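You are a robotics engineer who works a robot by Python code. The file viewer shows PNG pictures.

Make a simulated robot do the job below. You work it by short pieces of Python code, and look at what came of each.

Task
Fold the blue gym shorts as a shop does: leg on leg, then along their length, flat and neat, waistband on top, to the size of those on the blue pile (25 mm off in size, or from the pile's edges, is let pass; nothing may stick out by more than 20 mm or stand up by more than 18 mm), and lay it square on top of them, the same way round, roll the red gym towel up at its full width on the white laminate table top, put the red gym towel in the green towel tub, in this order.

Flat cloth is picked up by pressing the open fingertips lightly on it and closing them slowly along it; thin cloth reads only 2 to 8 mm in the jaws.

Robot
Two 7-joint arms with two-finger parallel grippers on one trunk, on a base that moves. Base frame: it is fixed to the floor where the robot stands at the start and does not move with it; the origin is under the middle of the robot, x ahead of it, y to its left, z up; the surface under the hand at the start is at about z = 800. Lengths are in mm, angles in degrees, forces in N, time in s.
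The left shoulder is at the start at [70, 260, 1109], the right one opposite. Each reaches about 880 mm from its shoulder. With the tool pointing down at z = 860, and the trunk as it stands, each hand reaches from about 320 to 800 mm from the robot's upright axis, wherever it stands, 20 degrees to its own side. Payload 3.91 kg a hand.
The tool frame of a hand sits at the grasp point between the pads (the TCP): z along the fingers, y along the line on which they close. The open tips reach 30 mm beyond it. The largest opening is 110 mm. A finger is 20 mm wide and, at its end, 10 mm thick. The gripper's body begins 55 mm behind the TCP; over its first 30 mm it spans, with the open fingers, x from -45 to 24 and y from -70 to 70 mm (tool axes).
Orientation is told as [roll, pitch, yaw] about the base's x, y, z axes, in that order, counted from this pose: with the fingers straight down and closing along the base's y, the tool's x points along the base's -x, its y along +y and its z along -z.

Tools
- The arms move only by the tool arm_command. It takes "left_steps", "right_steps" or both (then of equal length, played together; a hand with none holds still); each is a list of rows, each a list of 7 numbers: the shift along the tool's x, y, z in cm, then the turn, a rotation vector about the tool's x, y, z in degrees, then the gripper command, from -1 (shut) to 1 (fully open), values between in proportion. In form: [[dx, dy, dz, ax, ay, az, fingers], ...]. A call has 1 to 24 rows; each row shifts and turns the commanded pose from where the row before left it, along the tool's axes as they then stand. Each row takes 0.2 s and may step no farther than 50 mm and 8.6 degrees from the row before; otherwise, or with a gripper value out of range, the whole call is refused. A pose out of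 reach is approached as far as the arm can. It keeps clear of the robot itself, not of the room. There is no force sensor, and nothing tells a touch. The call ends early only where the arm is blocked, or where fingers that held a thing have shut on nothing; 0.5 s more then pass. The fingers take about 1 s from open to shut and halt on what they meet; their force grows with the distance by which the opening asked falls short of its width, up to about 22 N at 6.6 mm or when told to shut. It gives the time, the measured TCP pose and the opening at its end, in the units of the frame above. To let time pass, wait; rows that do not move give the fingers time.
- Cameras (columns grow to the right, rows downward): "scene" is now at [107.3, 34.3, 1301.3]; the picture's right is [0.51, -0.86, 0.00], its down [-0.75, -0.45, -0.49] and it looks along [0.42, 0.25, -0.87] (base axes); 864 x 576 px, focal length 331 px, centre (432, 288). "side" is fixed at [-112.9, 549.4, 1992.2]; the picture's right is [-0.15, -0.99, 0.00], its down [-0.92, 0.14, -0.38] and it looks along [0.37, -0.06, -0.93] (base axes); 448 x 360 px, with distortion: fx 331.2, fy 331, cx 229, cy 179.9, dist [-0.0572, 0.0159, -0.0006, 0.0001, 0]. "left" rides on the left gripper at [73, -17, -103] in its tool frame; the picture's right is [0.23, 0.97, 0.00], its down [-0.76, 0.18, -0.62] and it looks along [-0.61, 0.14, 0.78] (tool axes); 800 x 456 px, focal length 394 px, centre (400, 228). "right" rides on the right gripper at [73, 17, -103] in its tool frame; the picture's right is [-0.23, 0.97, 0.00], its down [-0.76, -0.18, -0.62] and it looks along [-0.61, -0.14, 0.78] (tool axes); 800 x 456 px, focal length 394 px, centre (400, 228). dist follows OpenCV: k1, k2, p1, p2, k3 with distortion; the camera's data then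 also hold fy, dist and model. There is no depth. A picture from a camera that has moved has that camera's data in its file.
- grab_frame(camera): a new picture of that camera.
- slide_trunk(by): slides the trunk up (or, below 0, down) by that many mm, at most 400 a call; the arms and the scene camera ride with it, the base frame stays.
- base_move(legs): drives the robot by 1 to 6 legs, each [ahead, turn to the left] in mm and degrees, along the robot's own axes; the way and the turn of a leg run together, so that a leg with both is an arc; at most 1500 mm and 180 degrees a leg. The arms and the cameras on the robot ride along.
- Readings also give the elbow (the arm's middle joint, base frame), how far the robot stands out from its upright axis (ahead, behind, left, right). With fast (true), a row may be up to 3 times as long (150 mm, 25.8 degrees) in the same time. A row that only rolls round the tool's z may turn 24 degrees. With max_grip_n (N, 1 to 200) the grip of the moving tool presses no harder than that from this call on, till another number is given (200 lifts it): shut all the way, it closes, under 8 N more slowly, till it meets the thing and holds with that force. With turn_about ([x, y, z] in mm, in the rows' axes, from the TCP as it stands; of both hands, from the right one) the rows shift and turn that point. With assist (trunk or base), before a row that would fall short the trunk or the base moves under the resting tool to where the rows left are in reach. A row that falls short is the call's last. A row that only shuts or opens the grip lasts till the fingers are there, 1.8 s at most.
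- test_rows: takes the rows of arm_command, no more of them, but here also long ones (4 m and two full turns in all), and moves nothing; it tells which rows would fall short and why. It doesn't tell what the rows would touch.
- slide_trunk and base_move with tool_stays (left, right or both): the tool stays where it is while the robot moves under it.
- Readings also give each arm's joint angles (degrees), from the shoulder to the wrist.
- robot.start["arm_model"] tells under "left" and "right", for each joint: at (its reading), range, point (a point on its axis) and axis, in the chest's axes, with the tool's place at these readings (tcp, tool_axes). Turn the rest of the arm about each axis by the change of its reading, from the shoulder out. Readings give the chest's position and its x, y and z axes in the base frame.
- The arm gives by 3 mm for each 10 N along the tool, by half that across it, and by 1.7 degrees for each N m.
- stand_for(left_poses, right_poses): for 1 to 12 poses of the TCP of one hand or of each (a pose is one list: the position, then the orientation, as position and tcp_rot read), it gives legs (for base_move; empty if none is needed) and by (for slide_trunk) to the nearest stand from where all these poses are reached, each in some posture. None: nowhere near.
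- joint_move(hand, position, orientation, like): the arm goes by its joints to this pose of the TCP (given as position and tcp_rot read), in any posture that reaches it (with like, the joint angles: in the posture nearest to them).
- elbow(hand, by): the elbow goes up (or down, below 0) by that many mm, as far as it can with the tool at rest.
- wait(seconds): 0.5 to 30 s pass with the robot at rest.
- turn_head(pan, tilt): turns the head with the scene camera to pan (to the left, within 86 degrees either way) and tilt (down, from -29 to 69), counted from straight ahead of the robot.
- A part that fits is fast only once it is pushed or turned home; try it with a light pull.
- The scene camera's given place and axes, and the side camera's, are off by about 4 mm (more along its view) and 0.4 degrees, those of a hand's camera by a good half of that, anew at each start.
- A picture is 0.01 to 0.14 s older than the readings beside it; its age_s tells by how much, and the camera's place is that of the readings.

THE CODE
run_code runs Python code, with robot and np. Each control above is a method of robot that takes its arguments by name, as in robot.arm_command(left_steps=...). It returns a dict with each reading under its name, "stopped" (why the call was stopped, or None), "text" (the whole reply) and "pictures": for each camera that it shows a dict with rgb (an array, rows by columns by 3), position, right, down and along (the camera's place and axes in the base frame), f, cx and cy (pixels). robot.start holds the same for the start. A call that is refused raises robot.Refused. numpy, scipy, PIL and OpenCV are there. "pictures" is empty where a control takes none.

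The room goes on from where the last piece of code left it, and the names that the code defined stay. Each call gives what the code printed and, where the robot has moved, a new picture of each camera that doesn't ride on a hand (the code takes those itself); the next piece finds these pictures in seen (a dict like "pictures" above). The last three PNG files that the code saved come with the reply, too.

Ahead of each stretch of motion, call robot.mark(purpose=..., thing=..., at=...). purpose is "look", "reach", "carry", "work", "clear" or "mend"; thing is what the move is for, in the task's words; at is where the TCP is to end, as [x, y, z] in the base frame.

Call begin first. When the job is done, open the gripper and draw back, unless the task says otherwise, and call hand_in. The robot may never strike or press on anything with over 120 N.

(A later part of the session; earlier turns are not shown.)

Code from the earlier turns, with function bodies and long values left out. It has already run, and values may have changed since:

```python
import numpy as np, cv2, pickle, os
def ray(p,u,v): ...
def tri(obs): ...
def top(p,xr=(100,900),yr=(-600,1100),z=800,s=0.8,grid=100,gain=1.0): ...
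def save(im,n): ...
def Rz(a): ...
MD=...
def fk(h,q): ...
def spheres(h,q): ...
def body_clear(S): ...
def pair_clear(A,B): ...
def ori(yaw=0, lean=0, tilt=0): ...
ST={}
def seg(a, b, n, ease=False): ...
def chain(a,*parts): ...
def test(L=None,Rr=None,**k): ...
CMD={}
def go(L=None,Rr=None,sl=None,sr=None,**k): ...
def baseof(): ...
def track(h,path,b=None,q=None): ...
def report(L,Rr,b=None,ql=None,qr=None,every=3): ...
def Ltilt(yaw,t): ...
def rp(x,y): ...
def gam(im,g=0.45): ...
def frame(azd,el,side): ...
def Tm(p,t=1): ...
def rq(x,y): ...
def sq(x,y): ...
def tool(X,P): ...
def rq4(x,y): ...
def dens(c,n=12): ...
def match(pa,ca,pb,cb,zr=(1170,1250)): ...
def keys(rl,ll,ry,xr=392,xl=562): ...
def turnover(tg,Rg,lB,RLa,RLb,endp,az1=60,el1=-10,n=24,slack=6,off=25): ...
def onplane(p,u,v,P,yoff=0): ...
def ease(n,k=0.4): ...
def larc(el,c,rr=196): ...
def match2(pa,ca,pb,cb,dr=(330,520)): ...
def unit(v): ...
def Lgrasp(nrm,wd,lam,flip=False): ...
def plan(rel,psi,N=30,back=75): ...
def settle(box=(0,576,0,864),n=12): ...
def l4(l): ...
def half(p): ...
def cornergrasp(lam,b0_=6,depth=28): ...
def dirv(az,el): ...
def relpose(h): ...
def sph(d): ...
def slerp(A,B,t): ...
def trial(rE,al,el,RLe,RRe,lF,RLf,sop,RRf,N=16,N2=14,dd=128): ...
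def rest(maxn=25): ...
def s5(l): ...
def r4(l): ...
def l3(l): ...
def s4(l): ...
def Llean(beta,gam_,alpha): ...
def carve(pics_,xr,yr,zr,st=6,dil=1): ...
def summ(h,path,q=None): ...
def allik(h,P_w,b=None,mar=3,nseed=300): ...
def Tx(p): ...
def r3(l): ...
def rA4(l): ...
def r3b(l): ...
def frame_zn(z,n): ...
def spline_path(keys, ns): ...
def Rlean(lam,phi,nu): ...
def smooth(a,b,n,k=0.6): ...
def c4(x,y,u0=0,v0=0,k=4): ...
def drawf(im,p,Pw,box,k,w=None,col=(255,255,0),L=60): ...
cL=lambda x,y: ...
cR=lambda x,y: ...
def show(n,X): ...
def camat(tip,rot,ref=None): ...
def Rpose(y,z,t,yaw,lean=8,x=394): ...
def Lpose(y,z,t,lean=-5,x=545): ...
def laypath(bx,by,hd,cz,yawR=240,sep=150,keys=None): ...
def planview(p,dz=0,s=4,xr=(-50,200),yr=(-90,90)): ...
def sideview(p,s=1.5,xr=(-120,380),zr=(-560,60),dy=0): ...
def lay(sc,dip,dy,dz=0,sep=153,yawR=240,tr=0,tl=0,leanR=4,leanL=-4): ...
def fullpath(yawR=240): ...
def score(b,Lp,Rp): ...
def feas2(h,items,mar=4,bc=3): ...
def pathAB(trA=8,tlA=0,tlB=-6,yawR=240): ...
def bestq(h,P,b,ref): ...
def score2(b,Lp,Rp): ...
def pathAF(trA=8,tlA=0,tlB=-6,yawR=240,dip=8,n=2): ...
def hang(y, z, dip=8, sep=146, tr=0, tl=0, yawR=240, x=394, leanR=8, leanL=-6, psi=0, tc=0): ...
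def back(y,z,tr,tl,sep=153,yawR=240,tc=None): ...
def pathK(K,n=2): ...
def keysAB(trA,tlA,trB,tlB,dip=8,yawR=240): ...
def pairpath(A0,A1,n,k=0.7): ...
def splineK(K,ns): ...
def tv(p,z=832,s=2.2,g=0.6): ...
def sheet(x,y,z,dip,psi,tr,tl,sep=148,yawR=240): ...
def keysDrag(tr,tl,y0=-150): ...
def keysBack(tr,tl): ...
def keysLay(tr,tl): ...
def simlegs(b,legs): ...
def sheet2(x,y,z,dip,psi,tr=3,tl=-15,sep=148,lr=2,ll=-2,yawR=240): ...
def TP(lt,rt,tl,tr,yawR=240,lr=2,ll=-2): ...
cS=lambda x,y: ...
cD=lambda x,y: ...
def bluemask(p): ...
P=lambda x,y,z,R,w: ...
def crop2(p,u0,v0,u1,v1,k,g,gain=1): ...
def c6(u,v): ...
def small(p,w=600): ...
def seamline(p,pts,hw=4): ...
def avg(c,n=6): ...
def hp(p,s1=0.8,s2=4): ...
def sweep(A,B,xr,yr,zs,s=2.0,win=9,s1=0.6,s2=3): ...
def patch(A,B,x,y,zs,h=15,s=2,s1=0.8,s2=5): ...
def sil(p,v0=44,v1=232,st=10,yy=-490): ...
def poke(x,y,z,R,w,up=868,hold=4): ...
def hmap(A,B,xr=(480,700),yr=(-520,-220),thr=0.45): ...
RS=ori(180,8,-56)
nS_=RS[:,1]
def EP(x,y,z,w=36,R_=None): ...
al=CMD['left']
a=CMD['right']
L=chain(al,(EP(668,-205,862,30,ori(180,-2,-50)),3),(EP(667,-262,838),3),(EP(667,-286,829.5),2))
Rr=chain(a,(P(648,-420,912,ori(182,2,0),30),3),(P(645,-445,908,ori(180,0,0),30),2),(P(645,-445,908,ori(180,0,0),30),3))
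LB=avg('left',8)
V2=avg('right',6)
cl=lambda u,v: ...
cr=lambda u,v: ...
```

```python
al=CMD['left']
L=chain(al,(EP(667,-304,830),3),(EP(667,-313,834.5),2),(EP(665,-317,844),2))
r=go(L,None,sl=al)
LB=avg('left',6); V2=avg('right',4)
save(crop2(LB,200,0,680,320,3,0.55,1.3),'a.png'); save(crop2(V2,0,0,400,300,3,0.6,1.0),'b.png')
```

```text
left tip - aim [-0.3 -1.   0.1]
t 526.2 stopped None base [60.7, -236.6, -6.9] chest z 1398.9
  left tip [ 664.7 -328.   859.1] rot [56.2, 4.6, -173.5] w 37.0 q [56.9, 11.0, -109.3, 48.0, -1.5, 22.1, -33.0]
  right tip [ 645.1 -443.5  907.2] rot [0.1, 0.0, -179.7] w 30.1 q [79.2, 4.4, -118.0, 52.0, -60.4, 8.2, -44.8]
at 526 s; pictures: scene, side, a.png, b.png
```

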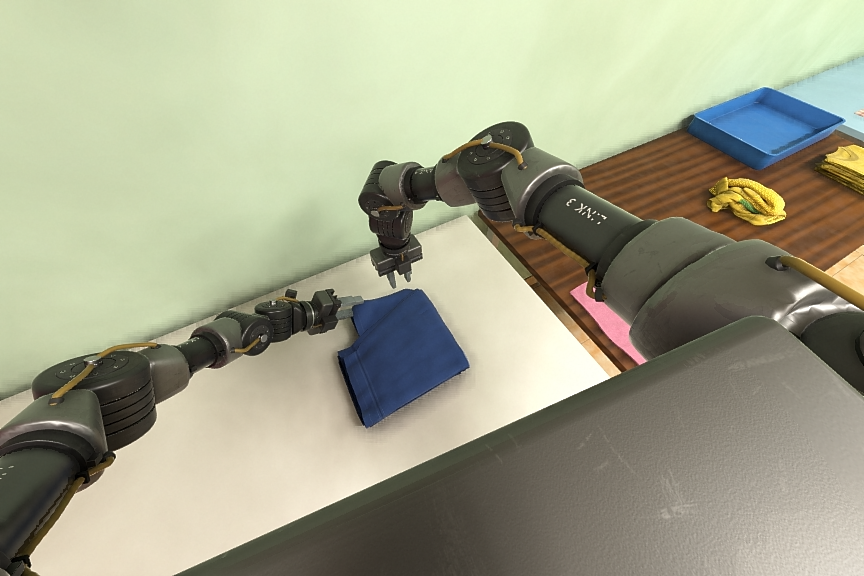

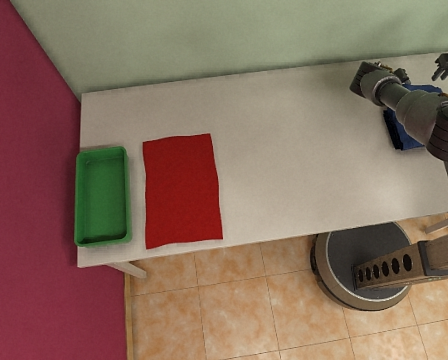

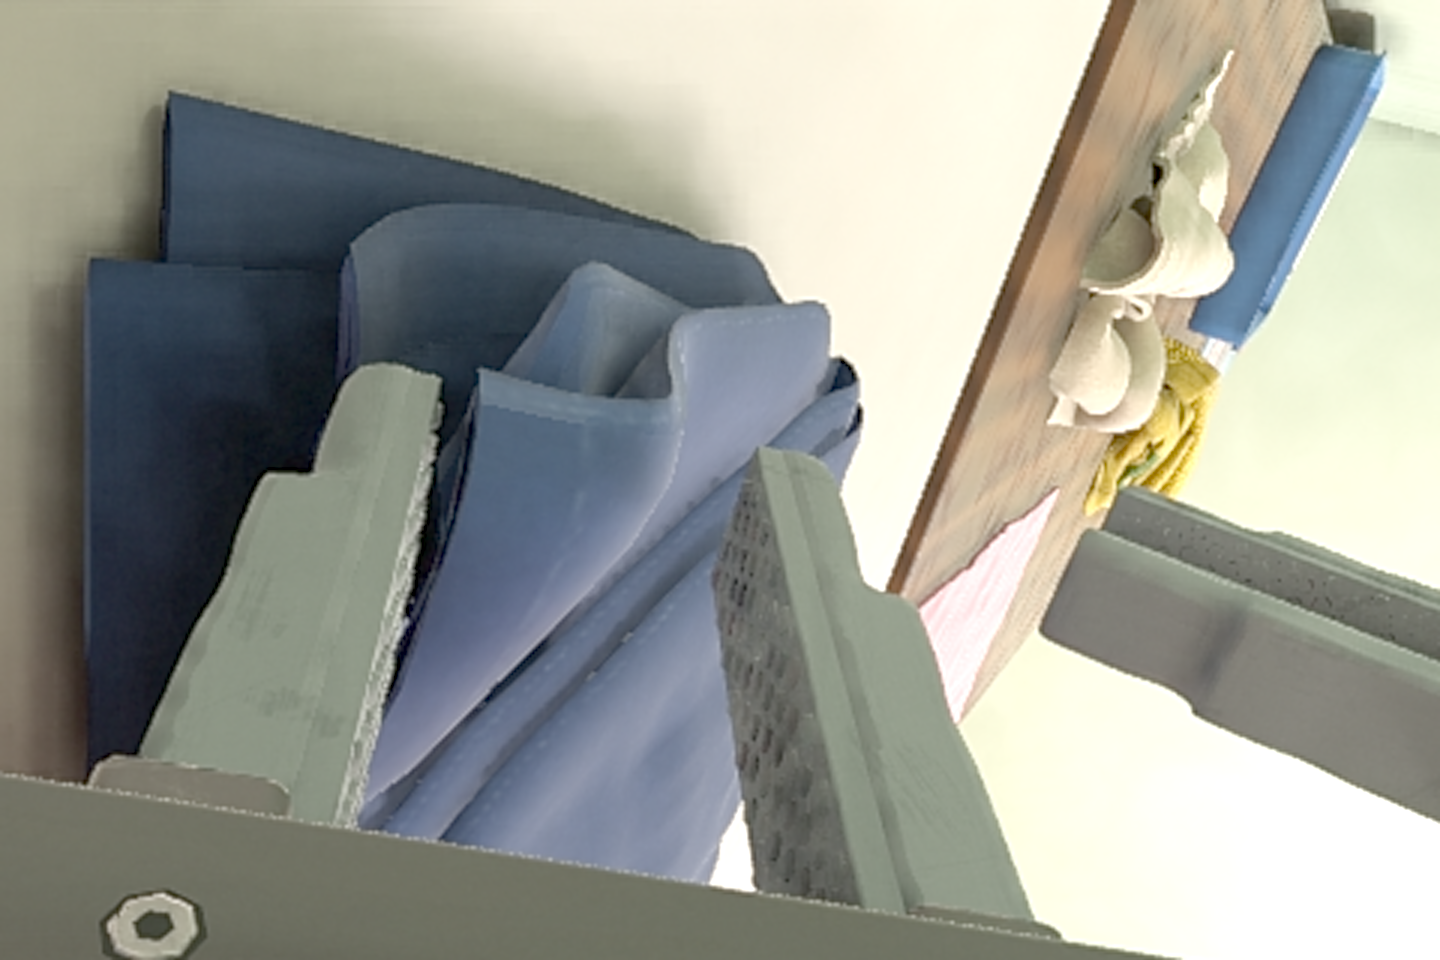

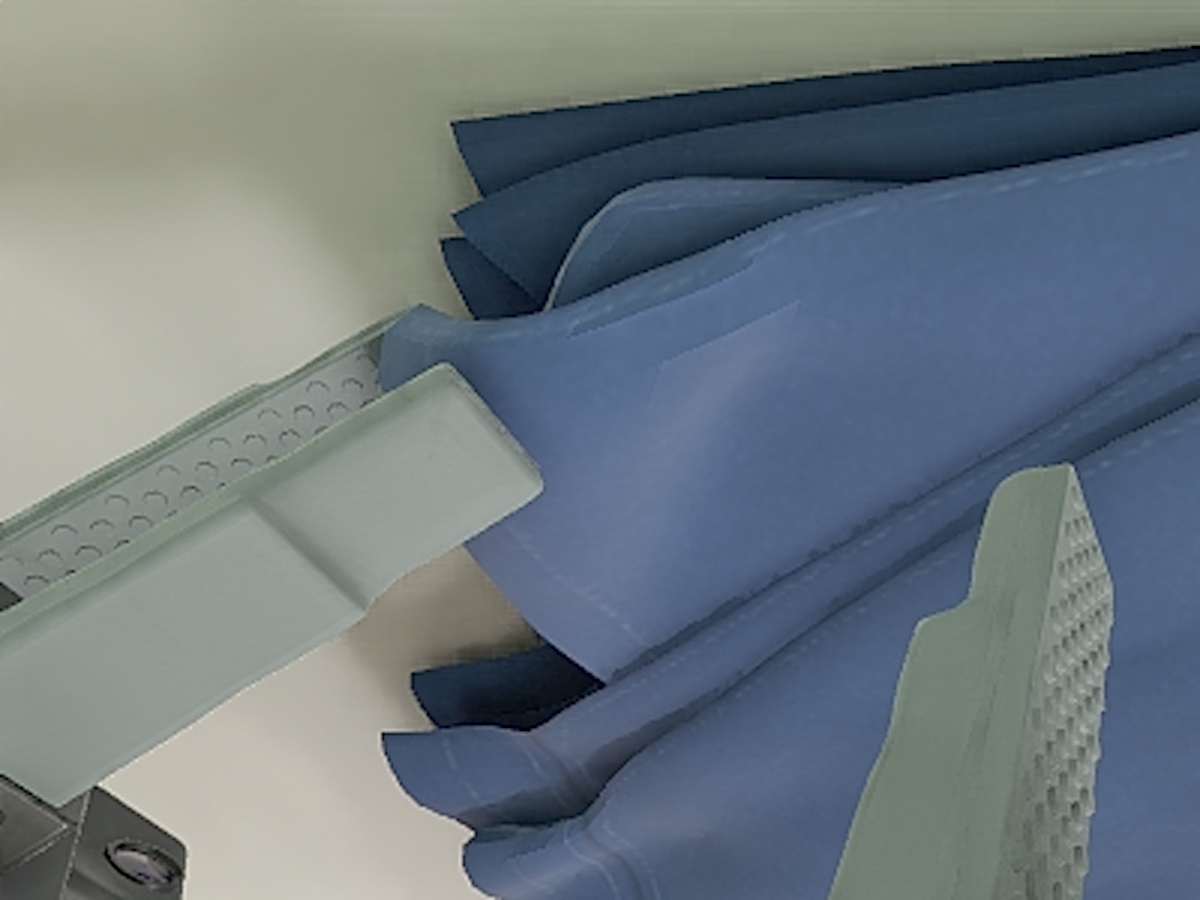

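```python
cl=lambda u,v:(LB,200+u/3,v/3); cr=lambda u,v:(V2,u/3,v/3)
print('pile A',tri([cl(352,243),cr(452,215)]))
print('corner',tri([cl(481,370),cr(420,305)]))
print('lobe',tri([cl(595,262),cr(650,182)]))
print('finger',[ (np.array(CMD['left'][0])-nS_*18.5+RS[:,0]*10).round(1)])
LB=avg('left',20)
save(crop2(LB,290,50,450,280,5,0.45,2.2),'a.png')
```

```text
pile A (array([ 685. , -317. ,  823.6]), [0.8, 0.8])
corner (array([ 676.5, -317.3,  845.2]), [0.7, 0.7])
lobe (array([ 683.9, -358.8,  833.4]), [0.7, 0.7])
finger [array([ 674.9, -315.6,  844.4])]
at 526 s; pictures: a.png
```

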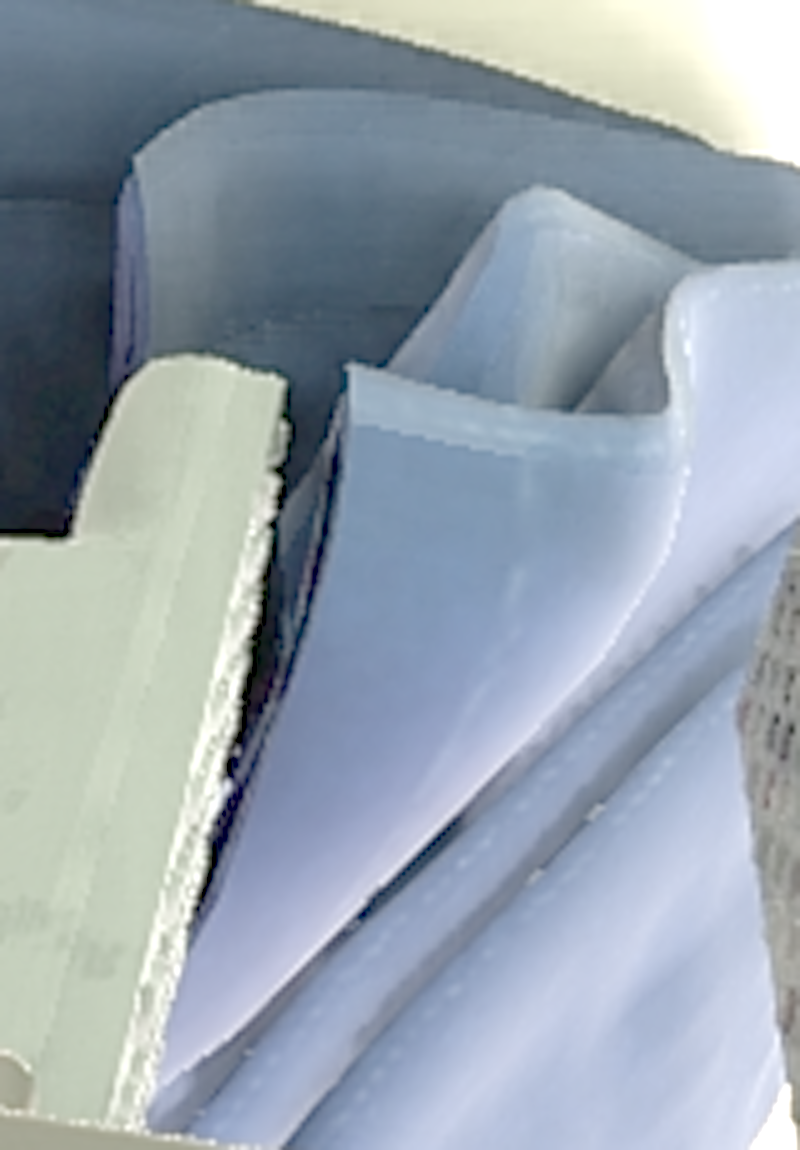

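```python
al=CMD['left']
L=chain(al,(EP(666,-310,845),2),(EP(668,-298,845),3),(EP(669,-280,845),2),(EP(670,-262,848),1))
r=go(L,None,sl=al)
LB=avg('left',6); V2=avg('right',4)
save(crop2(LB,200,0,680,320,3,0.55,1.3),'a.png'); save(crop2(V2,0,0,400,300,3,0.6,1.0),'b.png')
```

```text
left tip - aim [-0.8 -0.7  0.6]
t 528.1 stopped None base [60.7, -236.6, -6.9] chest z 1398.9
  left tip [ 669.2 -272.7  863.5] rot [56.3, 4.6, -173.5] w 37.0 q [57.7, 18.2, -109.3, 53.4, -1.2, 23.7, -34.5]
  right tip [ 645.1 -443.1  907.3] rot [0.1, 0.0, -179.7] w 30.1 q [79.2, 4.4, -118.0, 52.0, -60.4, 8.2, -44.8]
at 528 s; pictures: scene, side, a.png, b.png
```

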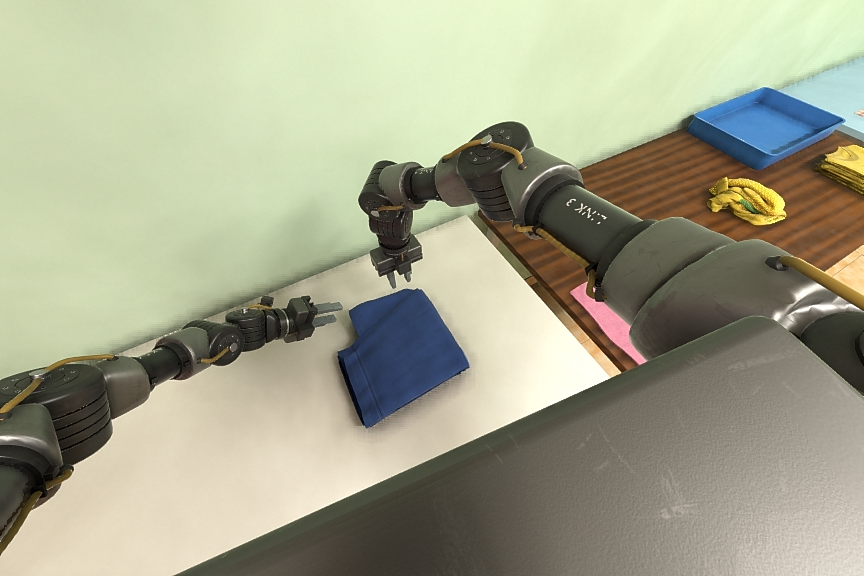

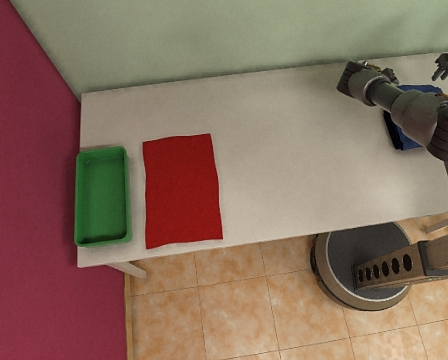

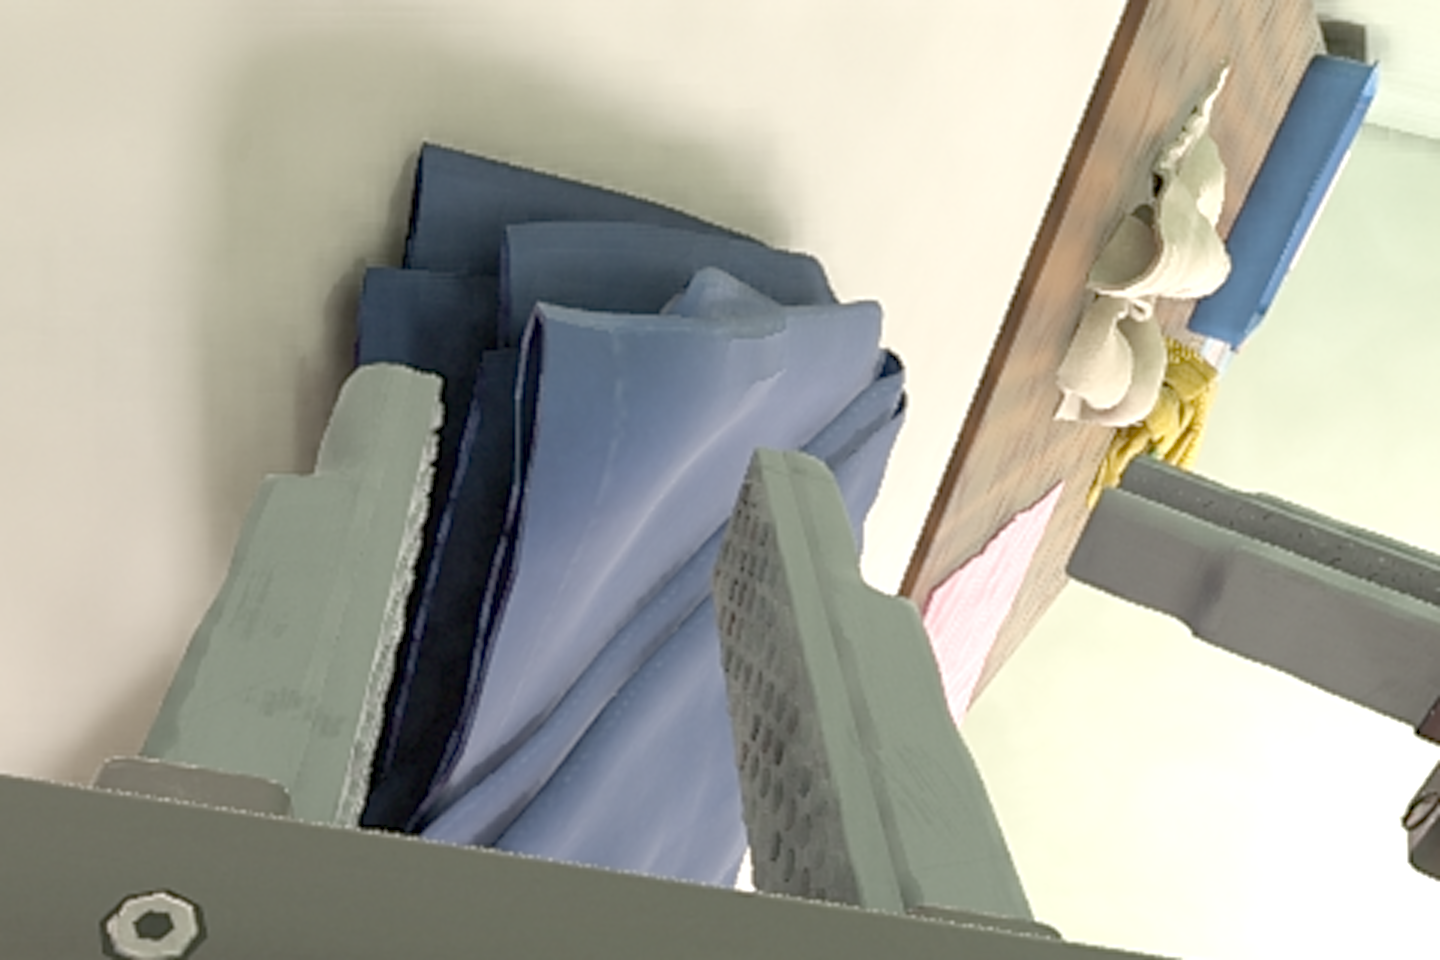

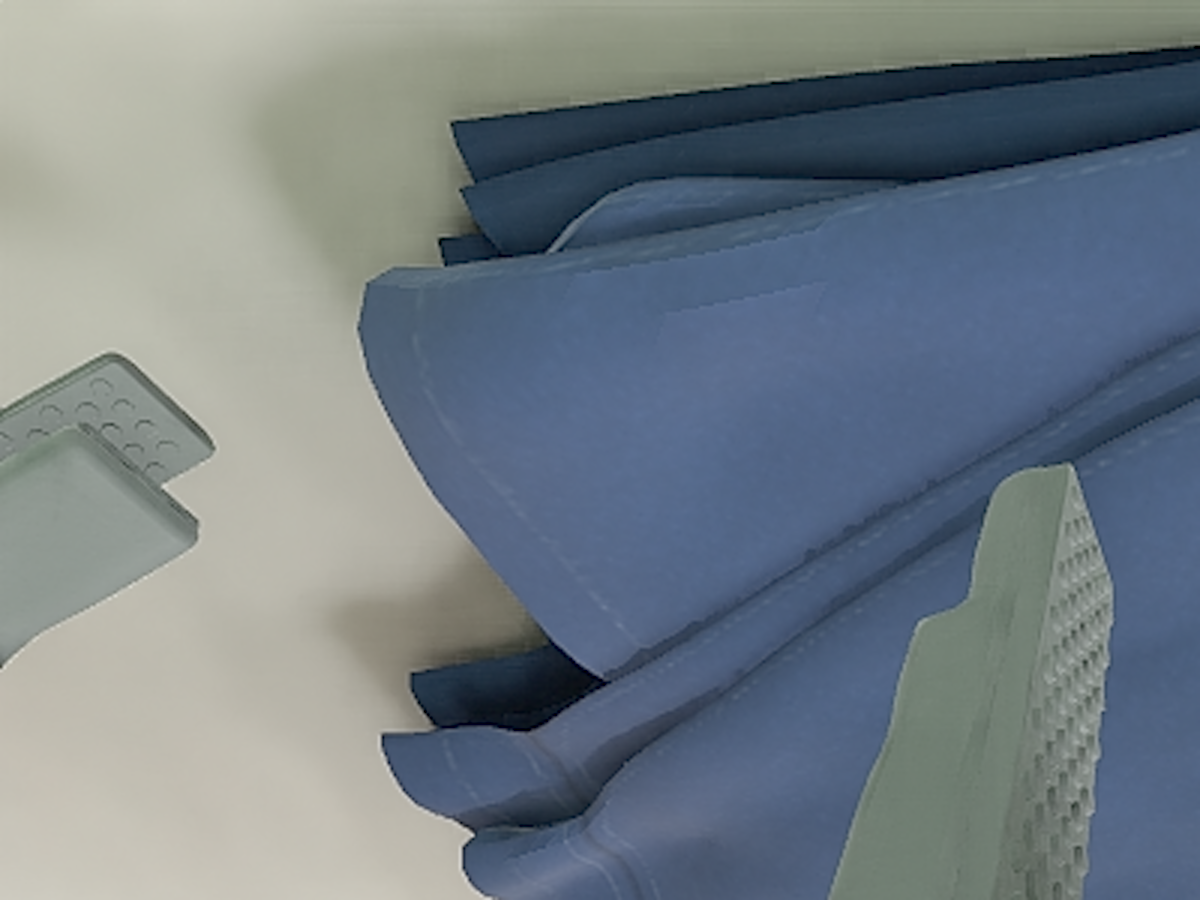

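```python
pd=avg('side',10)
save(crop2(pd,60,110,250,280,6,0.8),'a.png')
save(top(pd,xr=(60,700),yr=(440,1120),z=801,s=1.6,grid=50),'b.png')
print({k:v for k,v in ST.items() if k not in('text',)})
```

```text
{'stopped': None, 'taken': '', 'time_s': 528.1, 'left_position': [665.0, -248.1, 880.1], 'left_tcp_rot': [56.3, 4.6, -173.5], 'left_grip_width': 37.0, 'left_joint angles': [57.7, 18.2, -109.3, 53.4, -1.2, 23.7, -34.5], 'left_elbow': [473.0, 69.0, 1193.0], 'right_position': [645.1, -443.0, 937.3], 'right_tcp_rot': [0.1, 0.0, -179.7], 'right_grip_width': 30.1, 'right_joint angles': [79.2, 4.4, -118.0, 52.0, -60.4, 8.2, -44.8], 'right_elbow': [462.0, -546.0, 1313.0], 'trunk travel left (down, up)': [-908.0, 32.0], 'robot x, y, heading': [60.7, -236.6, -6.9], 'stands out': [710.0, 280.0, 430.0, 340.0], 'chest position': [57.3, -232.1, 1398.9], 'chest axes': [[0.9926, -0.1214, -0.0001], [0.1214, 0.9926, -0.0006], [0.0002, 0.0006, 1.0]], 'head pan, tilt': [-22.0, 55.0], "left joints allow a turn about the tool's z of": [170.0, -330.0], "right joints allow a turn about the tool's z of": [250.0, -150.0], 'left hand out of reach, approached as far as the arm can': 'row 2 (row 2: joint 3 at its end (1 is at the shoulder); short by 6.0 mm and 3.0 degrees)'}
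at 528 s; pictures: a.png, b.png
```

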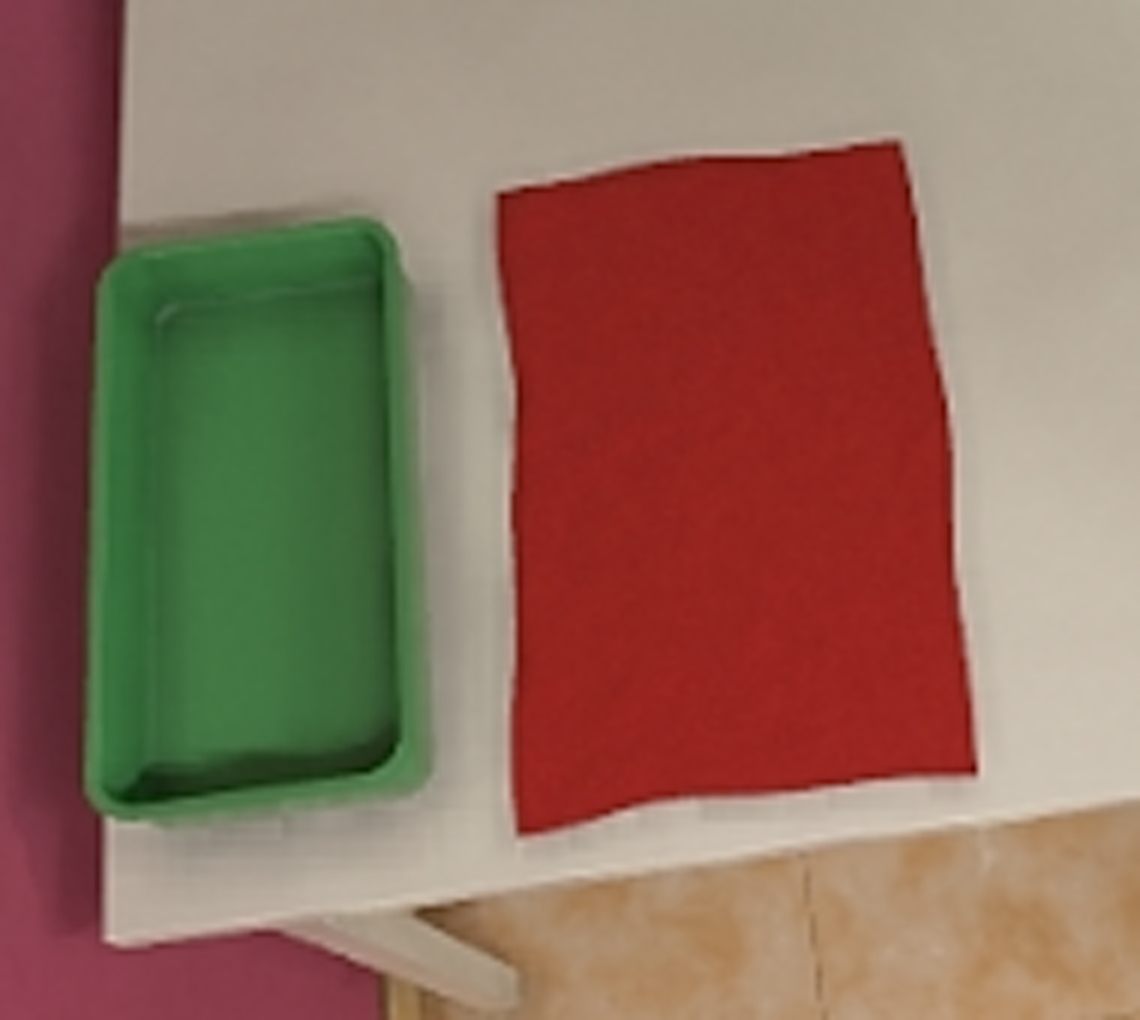

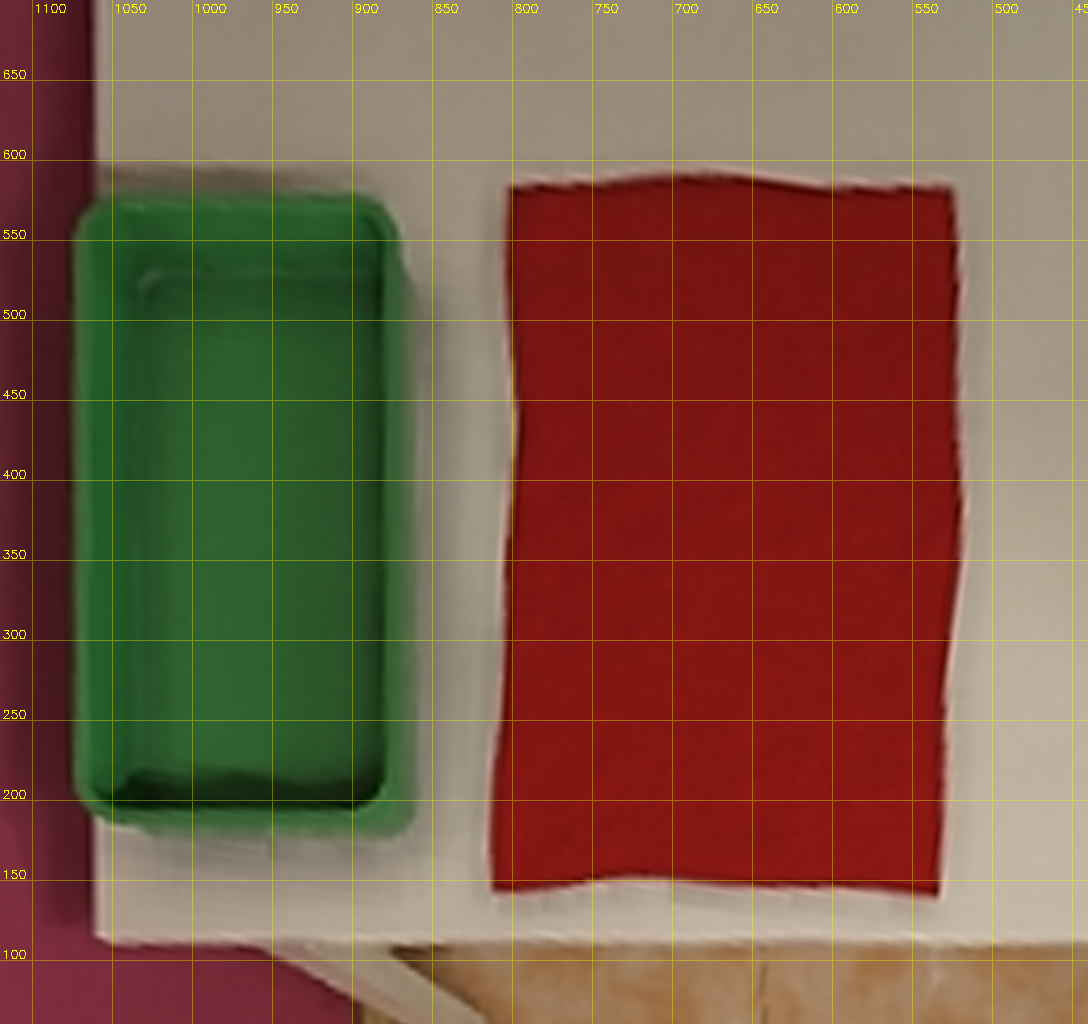

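```python
def worldS(h,q,b):
    S=spheres(h,q).copy(); p,R,pts,axs=fk(h,q)
    S=np.vstack([S,np.r_[pts[1],85]])
    S[:,:3]=S[:,:3]@Rz(b[2]).T+[b[0],b[1],b[3]]; return S
YL,YR=742,604
def strokepath(h,xs=(160,)):
    yaw=270 if h=='left' else 90; y=YL if h=='left' else YR; out=[]
    K=[P(160,y,900,ori(yaw,0,0),40),P(160,y,803,ori(yaw,0,0),40),P(215,y,825,ori(yaw,-50,0),0),P(190,y,805,ori(yaw,20,0),60),P(250,y,825,ori(yaw,-50,0),0),P(240,y,805,ori(yaw,25,0),60),P(320,y,825,ori(yaw,-45,0),0),P(300,y,830,ori(yaw,20,0),60),P(580,y,840,ori(yaw,10,0),60)]
    return chain(K[0],*[(k,4) for k in K[1:]])
Lp,Rp=strokepath('left'),strokepath('right')
qL0=np.array([60,20,-100,90,-30,-10,-90.]); qR0=np.array([65,26,-97,89,-70,-21,53.])
def evalb(b):
    qs={}
    for h,Pp,ref in(('left',Lp,qL0),('right',Rp,qR0)):
        q=bestq(h,Pp[0],b,ref)
        if q is None: return None
        qs[h]=track(h,Pp,b,q)
    res=[]
    for i in range(len(Lp)):
        Sa,Sc=spheres('left',qs['left'][i][0]),spheres('right',qs['right'][i][0]); Wl=worldS('left',qs['left'][i][0],b)
        res.append([qs['left'][i][1],qs['right'][i][1],pair_clear(Sa,Sc),body_clear(Sa),body_clear(Sc),(Wl[:,1]+Wl[:,3]).max()])
    res=np.array(res); return res,qs
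import itertools,time
t0=time.time()
print(MD['left']['pt'][:2],MD['right']['pt'][:2])
for b in [(-200,560,10,1150),(-200,560,10,1300),(-200,600,0,1200),(-250,500,15,1200),(-150,520,15,1250),(-150,560,0,1250),(-150,460,25,1250)]:
    o=evalb(b)
    if o is None: print(b,None); continue
    res=o[0]; print(b,'errL %d@%d errR %d@%d pair %d bodyL %d bodyR %d ymax %d'%(res[:,0].max(),res[:,0].argmax(),res[:,1].max(),res[:,1].argmax(),res[:,2].min(),res[:,3].min(),res[:,4].min(),res[:,5].max()),round(time.time()-t0))
```

```text
[[6.990e+01 1.875e+02 1.000e-01]
 [6.990e+01 2.599e+02 1.000e-01]] [[  69.9 -188.     0. ]
 [  69.9 -260.4    0. ]]
(-200, 560, 10, 1150) errL 212@15 errR 34@23 pair -28 bodyL 17 bodyR 23 ymax 1002 1
(-200, 560, 10, 1300) errL 183@23 errR 57@31 pair 2 bodyL 16 bodyR 23 ymax 1022 1
(-200, 600, 0, 1200) errL 83@23 errR 69@31 pair 13 bodyL 42 bodyR 17 ymax 999 2
(-250, 500, 15, 1200) errL 192@7 errR 443@30 pair -23 bodyL 15 bodyR 29 ymax 1010 2
(-150, 520, 15, 1250) errL 160@15 errR 7@31 pair -11 bodyL 11 bodyR 15 ymax 1020 3
(-150, 560, 0, 1250) None
(-150, 460, 25, 1250) errL 124@15 errR 0@31 pair 12 bodyL 13 bodyR 17 ymax 1019 3
at 528 s; pictures: none, as the robot has not moved
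```

```python
leans=[-60,-50,-40,-30,-15,0,20,40,55]
for h,yaw,ys_ in(('left',270,(70,170)),('right',90,(-70,30))):
  for yy in ys_:
    print(h,yy,leans)
    for cz in (1100,1200,1300,1400):
        row=[]
        for x in (280,340,400,460,520,600,680):
            ok=feas2(h,[(np.array([x,yy,815.]),ori(yaw,l,0),(0,0,0,cz)) for l in leans],mar=6,bc=8)
            row.append('%d:%s'%(x,''.join('#' if o else '.' for o in ok)))
        print('  ',cz,' '.join(row))
```

```text
left 70 [-60, -50, -40, -30, -15, 0, 20, 40, 55]
   1100 280:#####.... 340:######... 400:.######.. 460:..######. 520:...#####. 600:....##### 680:.....####
   1200 280:######... 340:#######.. 400:.######.. 460:..####### 520:...###### 600:.....#### 680:.....####
   1300 280:######... 340:.#######. 400:..####### 460:...###### 520:....##### 600:....##### 680:......###
   1400 280:.#######. 340:..####### 400:...###### 460:....##### 520:.....#### 600:.....#### 680:......###
left 170 [-60, -50, -40, -30, -15, 0, 20, 40, 55]
   1100 280:####..... 340:#####.... 400:.#####... 460:..#####.. 520:...###### 600:....##### 680:.....####
   1200 280:#####.... 340:######... 400:.######.# 460:..#####.# 520:...###### 600:....##### 680:.....####
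   1300 280:######.## 340:.######## 400:..####### 460:...###### 520:....##### 600:.....#### 680:.....####
   1400 280:.######## 340:..####### 400:..####### 460:...###### 520:....##### 600:.....#### 680:......###
right -70 [-60, -50, -40, -30, -15, 0, 20, 40, 55]
   1100 280:#####.... 340:######... 400:.######.. 460:..######. 520:...#####. 600:....##### 680:.....####
   1200 280:######... 340:#######.. 400:.######.. 460:..####### 520:...###### 600:.....#### 680:.....####
   1300 280:######... 340:.#######. 400:..####### 460:...###### 520:....##### 600:....##### 680:......###
   1400 280:.#######. 340:..####### 400:...###### 460:....##### 520:.....#### 600:.....#### 680:......###
right 30 [-60, -50, -40, -30, -15, 0, 20, 40, 55]
   1100 280:######... 340:######... 400:.######.. 460:...####.. 520:....##### 600:.....#### 680:......###
   1200 280:######... 340:.#####... 400:..#####.. 460:....###.# 520:....##### 600:.....#### 680:......###
   1300 280:.#####... 340:..####.#. 400:...###### 460:....##### 520:.....#### 600:......### 680:......###
   1400 280:...###.#. 340:....####. 400:....####. 460:.....#### 520:......### 600:.......## 680:.........
at 528 s; pictures: none, as the robot has not moved
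```

```python
def strokepath(h):
    yaw=270 if h=='left' else 90; y=YL if h=='left' else YR
    K=[P(160,y,900,ori(yaw,0,0),40),P(160,y,803,ori(yaw,0,0),40),P(210,y,825,ori(yaw,-48,0),0),P(195,y,805,ori(yaw,10,0),60),P(240,y,825,ori(yaw,-45,0),0),P(240,y,805,ori(yaw,20,0),60),P(300,y,825,ori(yaw,-35,0),0),P(300,y,830,ori(yaw,20,0),60),P(580,y,840,ori(yaw,20,0),60)]
    return chain(K[0],*[(k,5) for k in K[1:]])
Lp,Rp=strokepath('left'),strokepath('right')
for b in [(-140,620,0,1200),(-140,650,0,1200),(-120,620,0,1200),(-120,620,0,1250),(-120,620,0,1150),(-120,580,10,1200),(-120,590,0,1200),(-100,620,0,1250),(-120,620,-8,1200),(-120,620,8,1200)]:
    o=evalb(b)
    if o is None: print(b,None); continue
    res=o[0]; print(b,'errL %d@%d errR %d@%d pair %d bodyL %d bodyR %d ymax %d@%d'%(res[:,0].max(),res[:,0].argmax(),res[:,1].max(),res[:,1].argmax(),res[:,2].min(),res[:,3].min(),res[:,4].min(),res[:,5].max(),res[:,5].argmax()))
b=(-120,620,0,1200); res,qs=evalb(b)
for i in range(0,len(Lp),2):
    p,R,pts,axs=fk('left',qs['left'][i][0])
    print(i,qs['left'][i][0].round().astype(int),qs['right'][i][0].round().astype(int),res[i].round(),'elbowL',(pts[3]+[b[0],b[1],b[3]]).round())
```

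```text
(-140, 620, 0, 1200) None
(-140, 650, 0, 1200) errL 0@26 errR 0@31 pair 38 bodyL 40 bodyR 32 ymax 994@4
(-120, 620, 0, 1200) None
(-120, 620, 0, 1250) None
(-120, 620, 0, 1150) None
(-120, 580, 10, 1200) None
(-120, 590, 0, 1200) None
(-100, 620, 0, 1250) None
(-120, 620, -8, 1200) None
(-120, 620, 8, 1200) errL 0@33 errR 0@36 pair 38 bodyL 35 bodyR 25 ymax 984@5
Traceback (most recent call last):
  File "code277", line 10, in <module>
    b=(-120,620,0,1200); res,qs=evalb(b)
                         ^^^^^^
TypeError: cannot unpack non-iterable NoneType object
at 528 s; pictures: none, as the robot has not moved
```

```python
for b in [(-150,650,0,1200),(-150,650,0,1250),(-170,650,0,1200),(-160,640,0,1230),(-160,670,0,1230),(-150,630,5,1230),(-140,650,0,1280)]:
    o=evalb(b)
    if o is None: print(b,None); continue
    res=o[0]; print(b,'errL %d@%d errR %d@%d pair %d bodyL %d bodyR %d ymax %d@%d'%(res[:,0].max(),res[:,0].argmax(),res[:,1].max(),res[:,1].argmax(),res[:,2].min(),res[:,3].min(),res[:,4].min(),res[:,5].max(),res[:,5].argmax()))
b=(-150,650,0,1230); res,qs=evalb(b)
for i in range(0,len(Lp),2):
    p,R,pts,axs=fk('left',qs['left'][i][0])
    print(i,qs['left'][i][0].round().astype(int),qs['right'][i][0].round().astype(int),res[i].round(),'elbowL',(pts[3]+[b[0],b[1],b[3]]).round())
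```

```text
(-150, 650, 0, 1200) errL 0@13 errR 0@39 pair 38 bodyL 42 bodyR 34 ymax 994@4
(-150, 650, 0, 1250) errL 0@32 errR 0@39 pair 38 bodyL 43 bodyR 28 ymax 994@4
(-170, 650, 0, 1200) errL 0@15 errR 0@39 pair 38 bodyL 41 bodyR 27 ymax 994@39
(-160, 640, 0, 1230) errL 0@15 errR 0@39 pair 38 bodyL 45 bodyR 24 ymax 984@4
(-160, 670, 0, 1230) errL 0@32 errR 0@39 pair 38 bodyL 36 bodyR 34 ymax 1014@39
(-150, 630, 5, 1230) errL 0@15 errR 0@24 pair 38 bodyL 33 bodyR 35 ymax 980@39
(-140, 650, 0, 1280) errL 0@26 errR 0@39 pair 38 bodyL 43 bodyR 28 ymax 994@4
0 [ 104    0 -123  137  -56  -12 -231] [  95   -2 -109  131  -72   -9  130] [  0.   0.  38.  51.  49. 995.] elbowL [ 291.  885. 1308.]
2 [  95    2 -122  133  -62  -17 -234] [  95   -5 -120  127  -62  -13  127] [  0.   0.  38.  56.  44. 995.] elbowL [ 299.  895. 1249.]
4 [  91    1 -127  128  -59  -21 -239] [  89   -4 -122  123  -63  -18  123] [  0.   0.  38.  55.  45. 995.] elbowL [ 299.  890. 1218.]
6 [  98    3 -134  114  -42   10 -256] [  88    3 -118  107  -59    9  102] [  0.   0.  38.  60.  58. 995.] elbowL [ 299.  910. 1258.]
8 [  96    1 -140   94  -39   41 -267] [  87    0 -122   86  -61   37   86] [  0.   0.  38.  56.  53. 995.] elbowL [ 299.  895. 1246.]
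10 [  96    1 -139   95  -40   39 -268] [  88    1 -121   87  -61   36   86] [  0.   0.  38.  57.  54. 995.] elbowL [ 299.  898. 1248.]
12 [  99    3 -135  115  -42    5 -255] [  90    3 -119  109  -59    4  104] [  0.   0.  38.  58.  57. 995.] elbowL [ 298.  906. 1269.]
14 [  93   -3 -131  129  -61  -29 -233] [  90   -7 -124  123  -66  -26  128] [  0.   0.  38.  48.  40. 995.] elbowL [ 297.  864. 1231.]
16 [  99    3 -134  113  -43    5 -256] [  90    3 -119  107  -60    4  102] [  0.   0.  38.  59.  58. 995.] elbowL [ 298.  908. 1269.]
18 [  97    0 -140   92  -39   40 -269] [  89    0 -123   83  -61   36   83] [  0.   0.  38.  55.  52. 995.] elbowL [ 298.  892. 1254.]
20 [  97    1 -139   91  -40   38 -270] [  89    0 -122   83  -62   34   83] [  0.   0.  38.  55.  53. 995.] elbowL [ 298.  894. 1256.]
22 [ 100    2 -135  113  -43    0 -256] [  91    2 -120  107  -60   -1  102] [  0.   0.  38.  57.  57. 995.] elbowL [ 297.  904. 1276.]
24 [  93   -6 -133  126  -64  -37 -231] [  91  -10 -127  120  -69  -33  130] [  0.   0.  38.  44.  36. 995.] elbowL [ 295.  851. 1230.]
26 [ 101    2 -136  111  -44   -3 -257] [  92    2 -120  105  -61   -4  101] [  0.   0.  38.  57.  57. 995.] elbowL [ 296.  902. 1279.]
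28 [  99    0 -140   88  -40   35 -271] [  91   -1 -122   79  -62   30   81] [  0.   0.  38.  54.  52. 995.] elbowL [ 297.  889. 1267.]
30 [  99    0 -139   85  -43   36 -273] [  91   -2 -123   76  -63   32   78] [  0.   0.  38.  54.  50. 995.] elbowL [ 297.  889. 1266.]
32 [ 103    2 -137  106  -42    4 -261] [  94    3 -119   99  -60    1   96] [  0.   0.  38.  56.  57. 995.] elbowL [ 294.  902. 1296.]
34 [ 100   -1 -134  120  -54  -29 -245] [  95   -3 -124  114  -65  -27  116] [  0.   0.  38.  51.  47. 995.] elbowL [ 296.  881. 1277.]
36 [ 102    2 -136   99  -45  -15 -266] [  93    2 -120   92  -60  -18   90] [  0.   0.  38.  57.  57. 995.] elbowL [ 296.  902. 1284.]
38 [  98   -1 -139   71  -41    2 -281] [  89   -2 -117   61  -57   -7   66] [  0.   0.  38.  52.  49. 995.] elbowL [ 298.  882. 1258.]
at 528 s; pictures: none, as the robot has not moved
```

```python
print(MD['left']['rng'],MD['right']['rng'])
al=CMD['left']; a=CMD['right']
R3=ori(184,10,0)
Rr=chain(a,(P(655,-385,895,ori(182,6,0),30),2),(P(662,-345,868,R3,30),2),(P(665,-338,850,R3,30),1),(P(667,-333,836,R3,30),2),(P(667,-331,830,R3,30),1),(P(667,-331,830,R3,30),4),(P(667,-331,860,R3,30),2),(P(655,-370,900,ori(182,5,0),30),2),(P(645,-420,912,ori(180,0,0),30),2))
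Lb=P(665,-190,895,ori(180,0,-48),36)
L=seg(al,Lb,4,ease=True)+[Lb]*(len(Rr)-4)
report(L,Rr,baseof(),every=2); test(L,Rr)
```

```text
[[ -66.  170.]
 [ -23.  147.]
 [-147.  147.]
 [   2.  144.]
 [ -84.   84.]
 [-115.  115.]
 [-172.  172.]] [[ -66.  170.]
 [ -23.  147.]
 [-147.  147.]
 [   2.  144.]
 [ -84.   84.]
 [-115.  115.]
 [-172.  172.]]
0 [59, 21, -108, 57, -6, 24, -36] 0 [78, 3, -116, 54, -59, 3, -42] 0 pair 123 body 78 54
2 [64, 26, -107, 61, -16, 26, -39] 0 [74, -3, -114, 50, -57, -4, -44] 0 pair 109 body 91 42
4 [64, 28, -105, 62, -22, 27, -42] 0 [68, -9, -112, 37, -55, -6, -51] 0 pair 85 body 94 26
6 [63, 28, -103, 62, -24, 27, -44] 0 [66, -12, -113, 28, -53, -3, -55] 0 pair 77 body 94 17
8 [63, 28, -101, 61, -26, 26, -46] 0 [67, -14, -124, 28, -49, 5, -47] 0 pair 74 body 94 15
10 [62, 28, -99, 61, -27, 26, -47] 0 [67, -14, -124, 28, -49, 5, -47] 0 pair 74 body 94 15
12 [62, 28, -98, 61, -29, 26, -48] 0 [68, -11, -117, 33, -53, -1, -49] 0 pair 77 body 94 21
14 [61, 28, -96, 61, -30, 26, -49] 0 [72, -5, -109, 43, -60, -6, -49] 0 pair 106 body 93 36
16 [61, 28, -96, 61, -30, 25, -49] 0 [76, 1, -110, 50, -64, 0, -46] 0 pair 154 body 93 49
17 [61, 28, -95, 61, -31, 25, -49] 0 [78, 3, -112, 51, -65, 4, -45] 0 pair 180 body 93 54
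left_steps 18 max mm 26.0 max deg 3.4
right_steps 18 max mm 30.9 max deg 3.2
every row is in reach
at 528 s; pictures: scene, side
```

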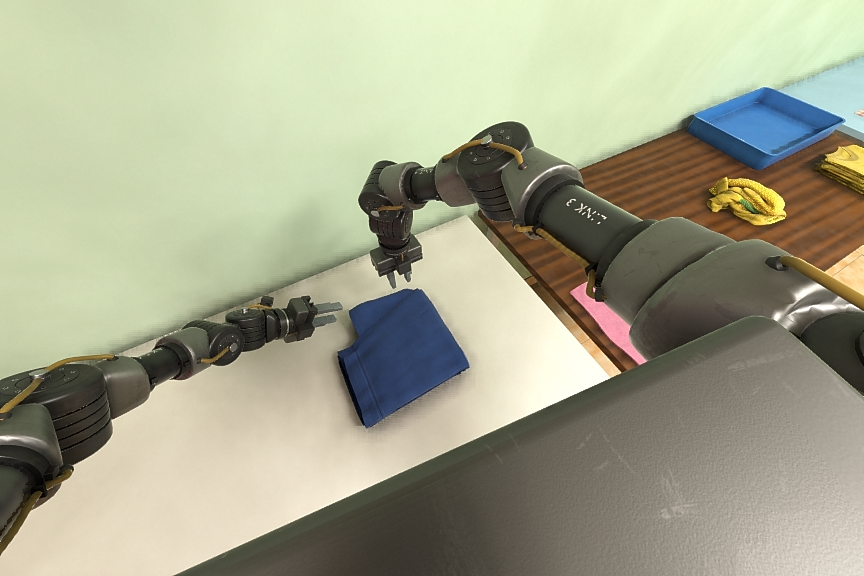

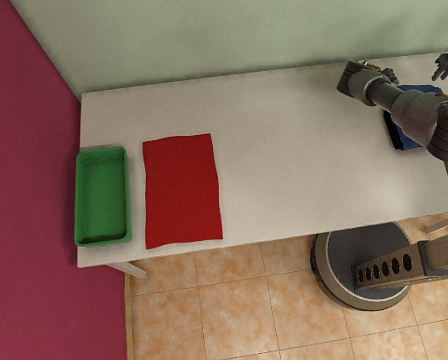

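```python
robot.mark(purpose='work',thing='blue gym shorts',at=[662,-331,860])
r=go(L,Rr,sl=al,sr=a)
LB=avg('left',12); V2=avg('right',12); SA=avg('scene',8)
save(crop2(LB,300,0,680,300,3,0.55,1.3),'a.png'); save(gam(V2['rgb'].astype(np.uint8),0.7),'b.png'); save(tv(SA,840),'c.png')
```

```text
left tip - aim [-0.8 -1.   0.2]
right tip - aim [ 0.   1.3 -0.5]
t 532.4 stopped None base [60.7, -236.6, -6.9] chest z 1399.0
  left tip [ 664.2 -191.   895.2] rot [48.1, 0.0, 180.0] w 37.0 q [68.6, 26.2, -117.7, 62.5, -9.6, 29.0, -32.5]
  right tip [ 645.  -418.7  911.5] rot [-0.1, 0.0, 180.0] w 30.1 q [79.1, 1.9, -117.1, 51.0, -61.5, 8.0, -43.2]
at 532 s; pictures: scene, side, a.png, b.png, c.png
```

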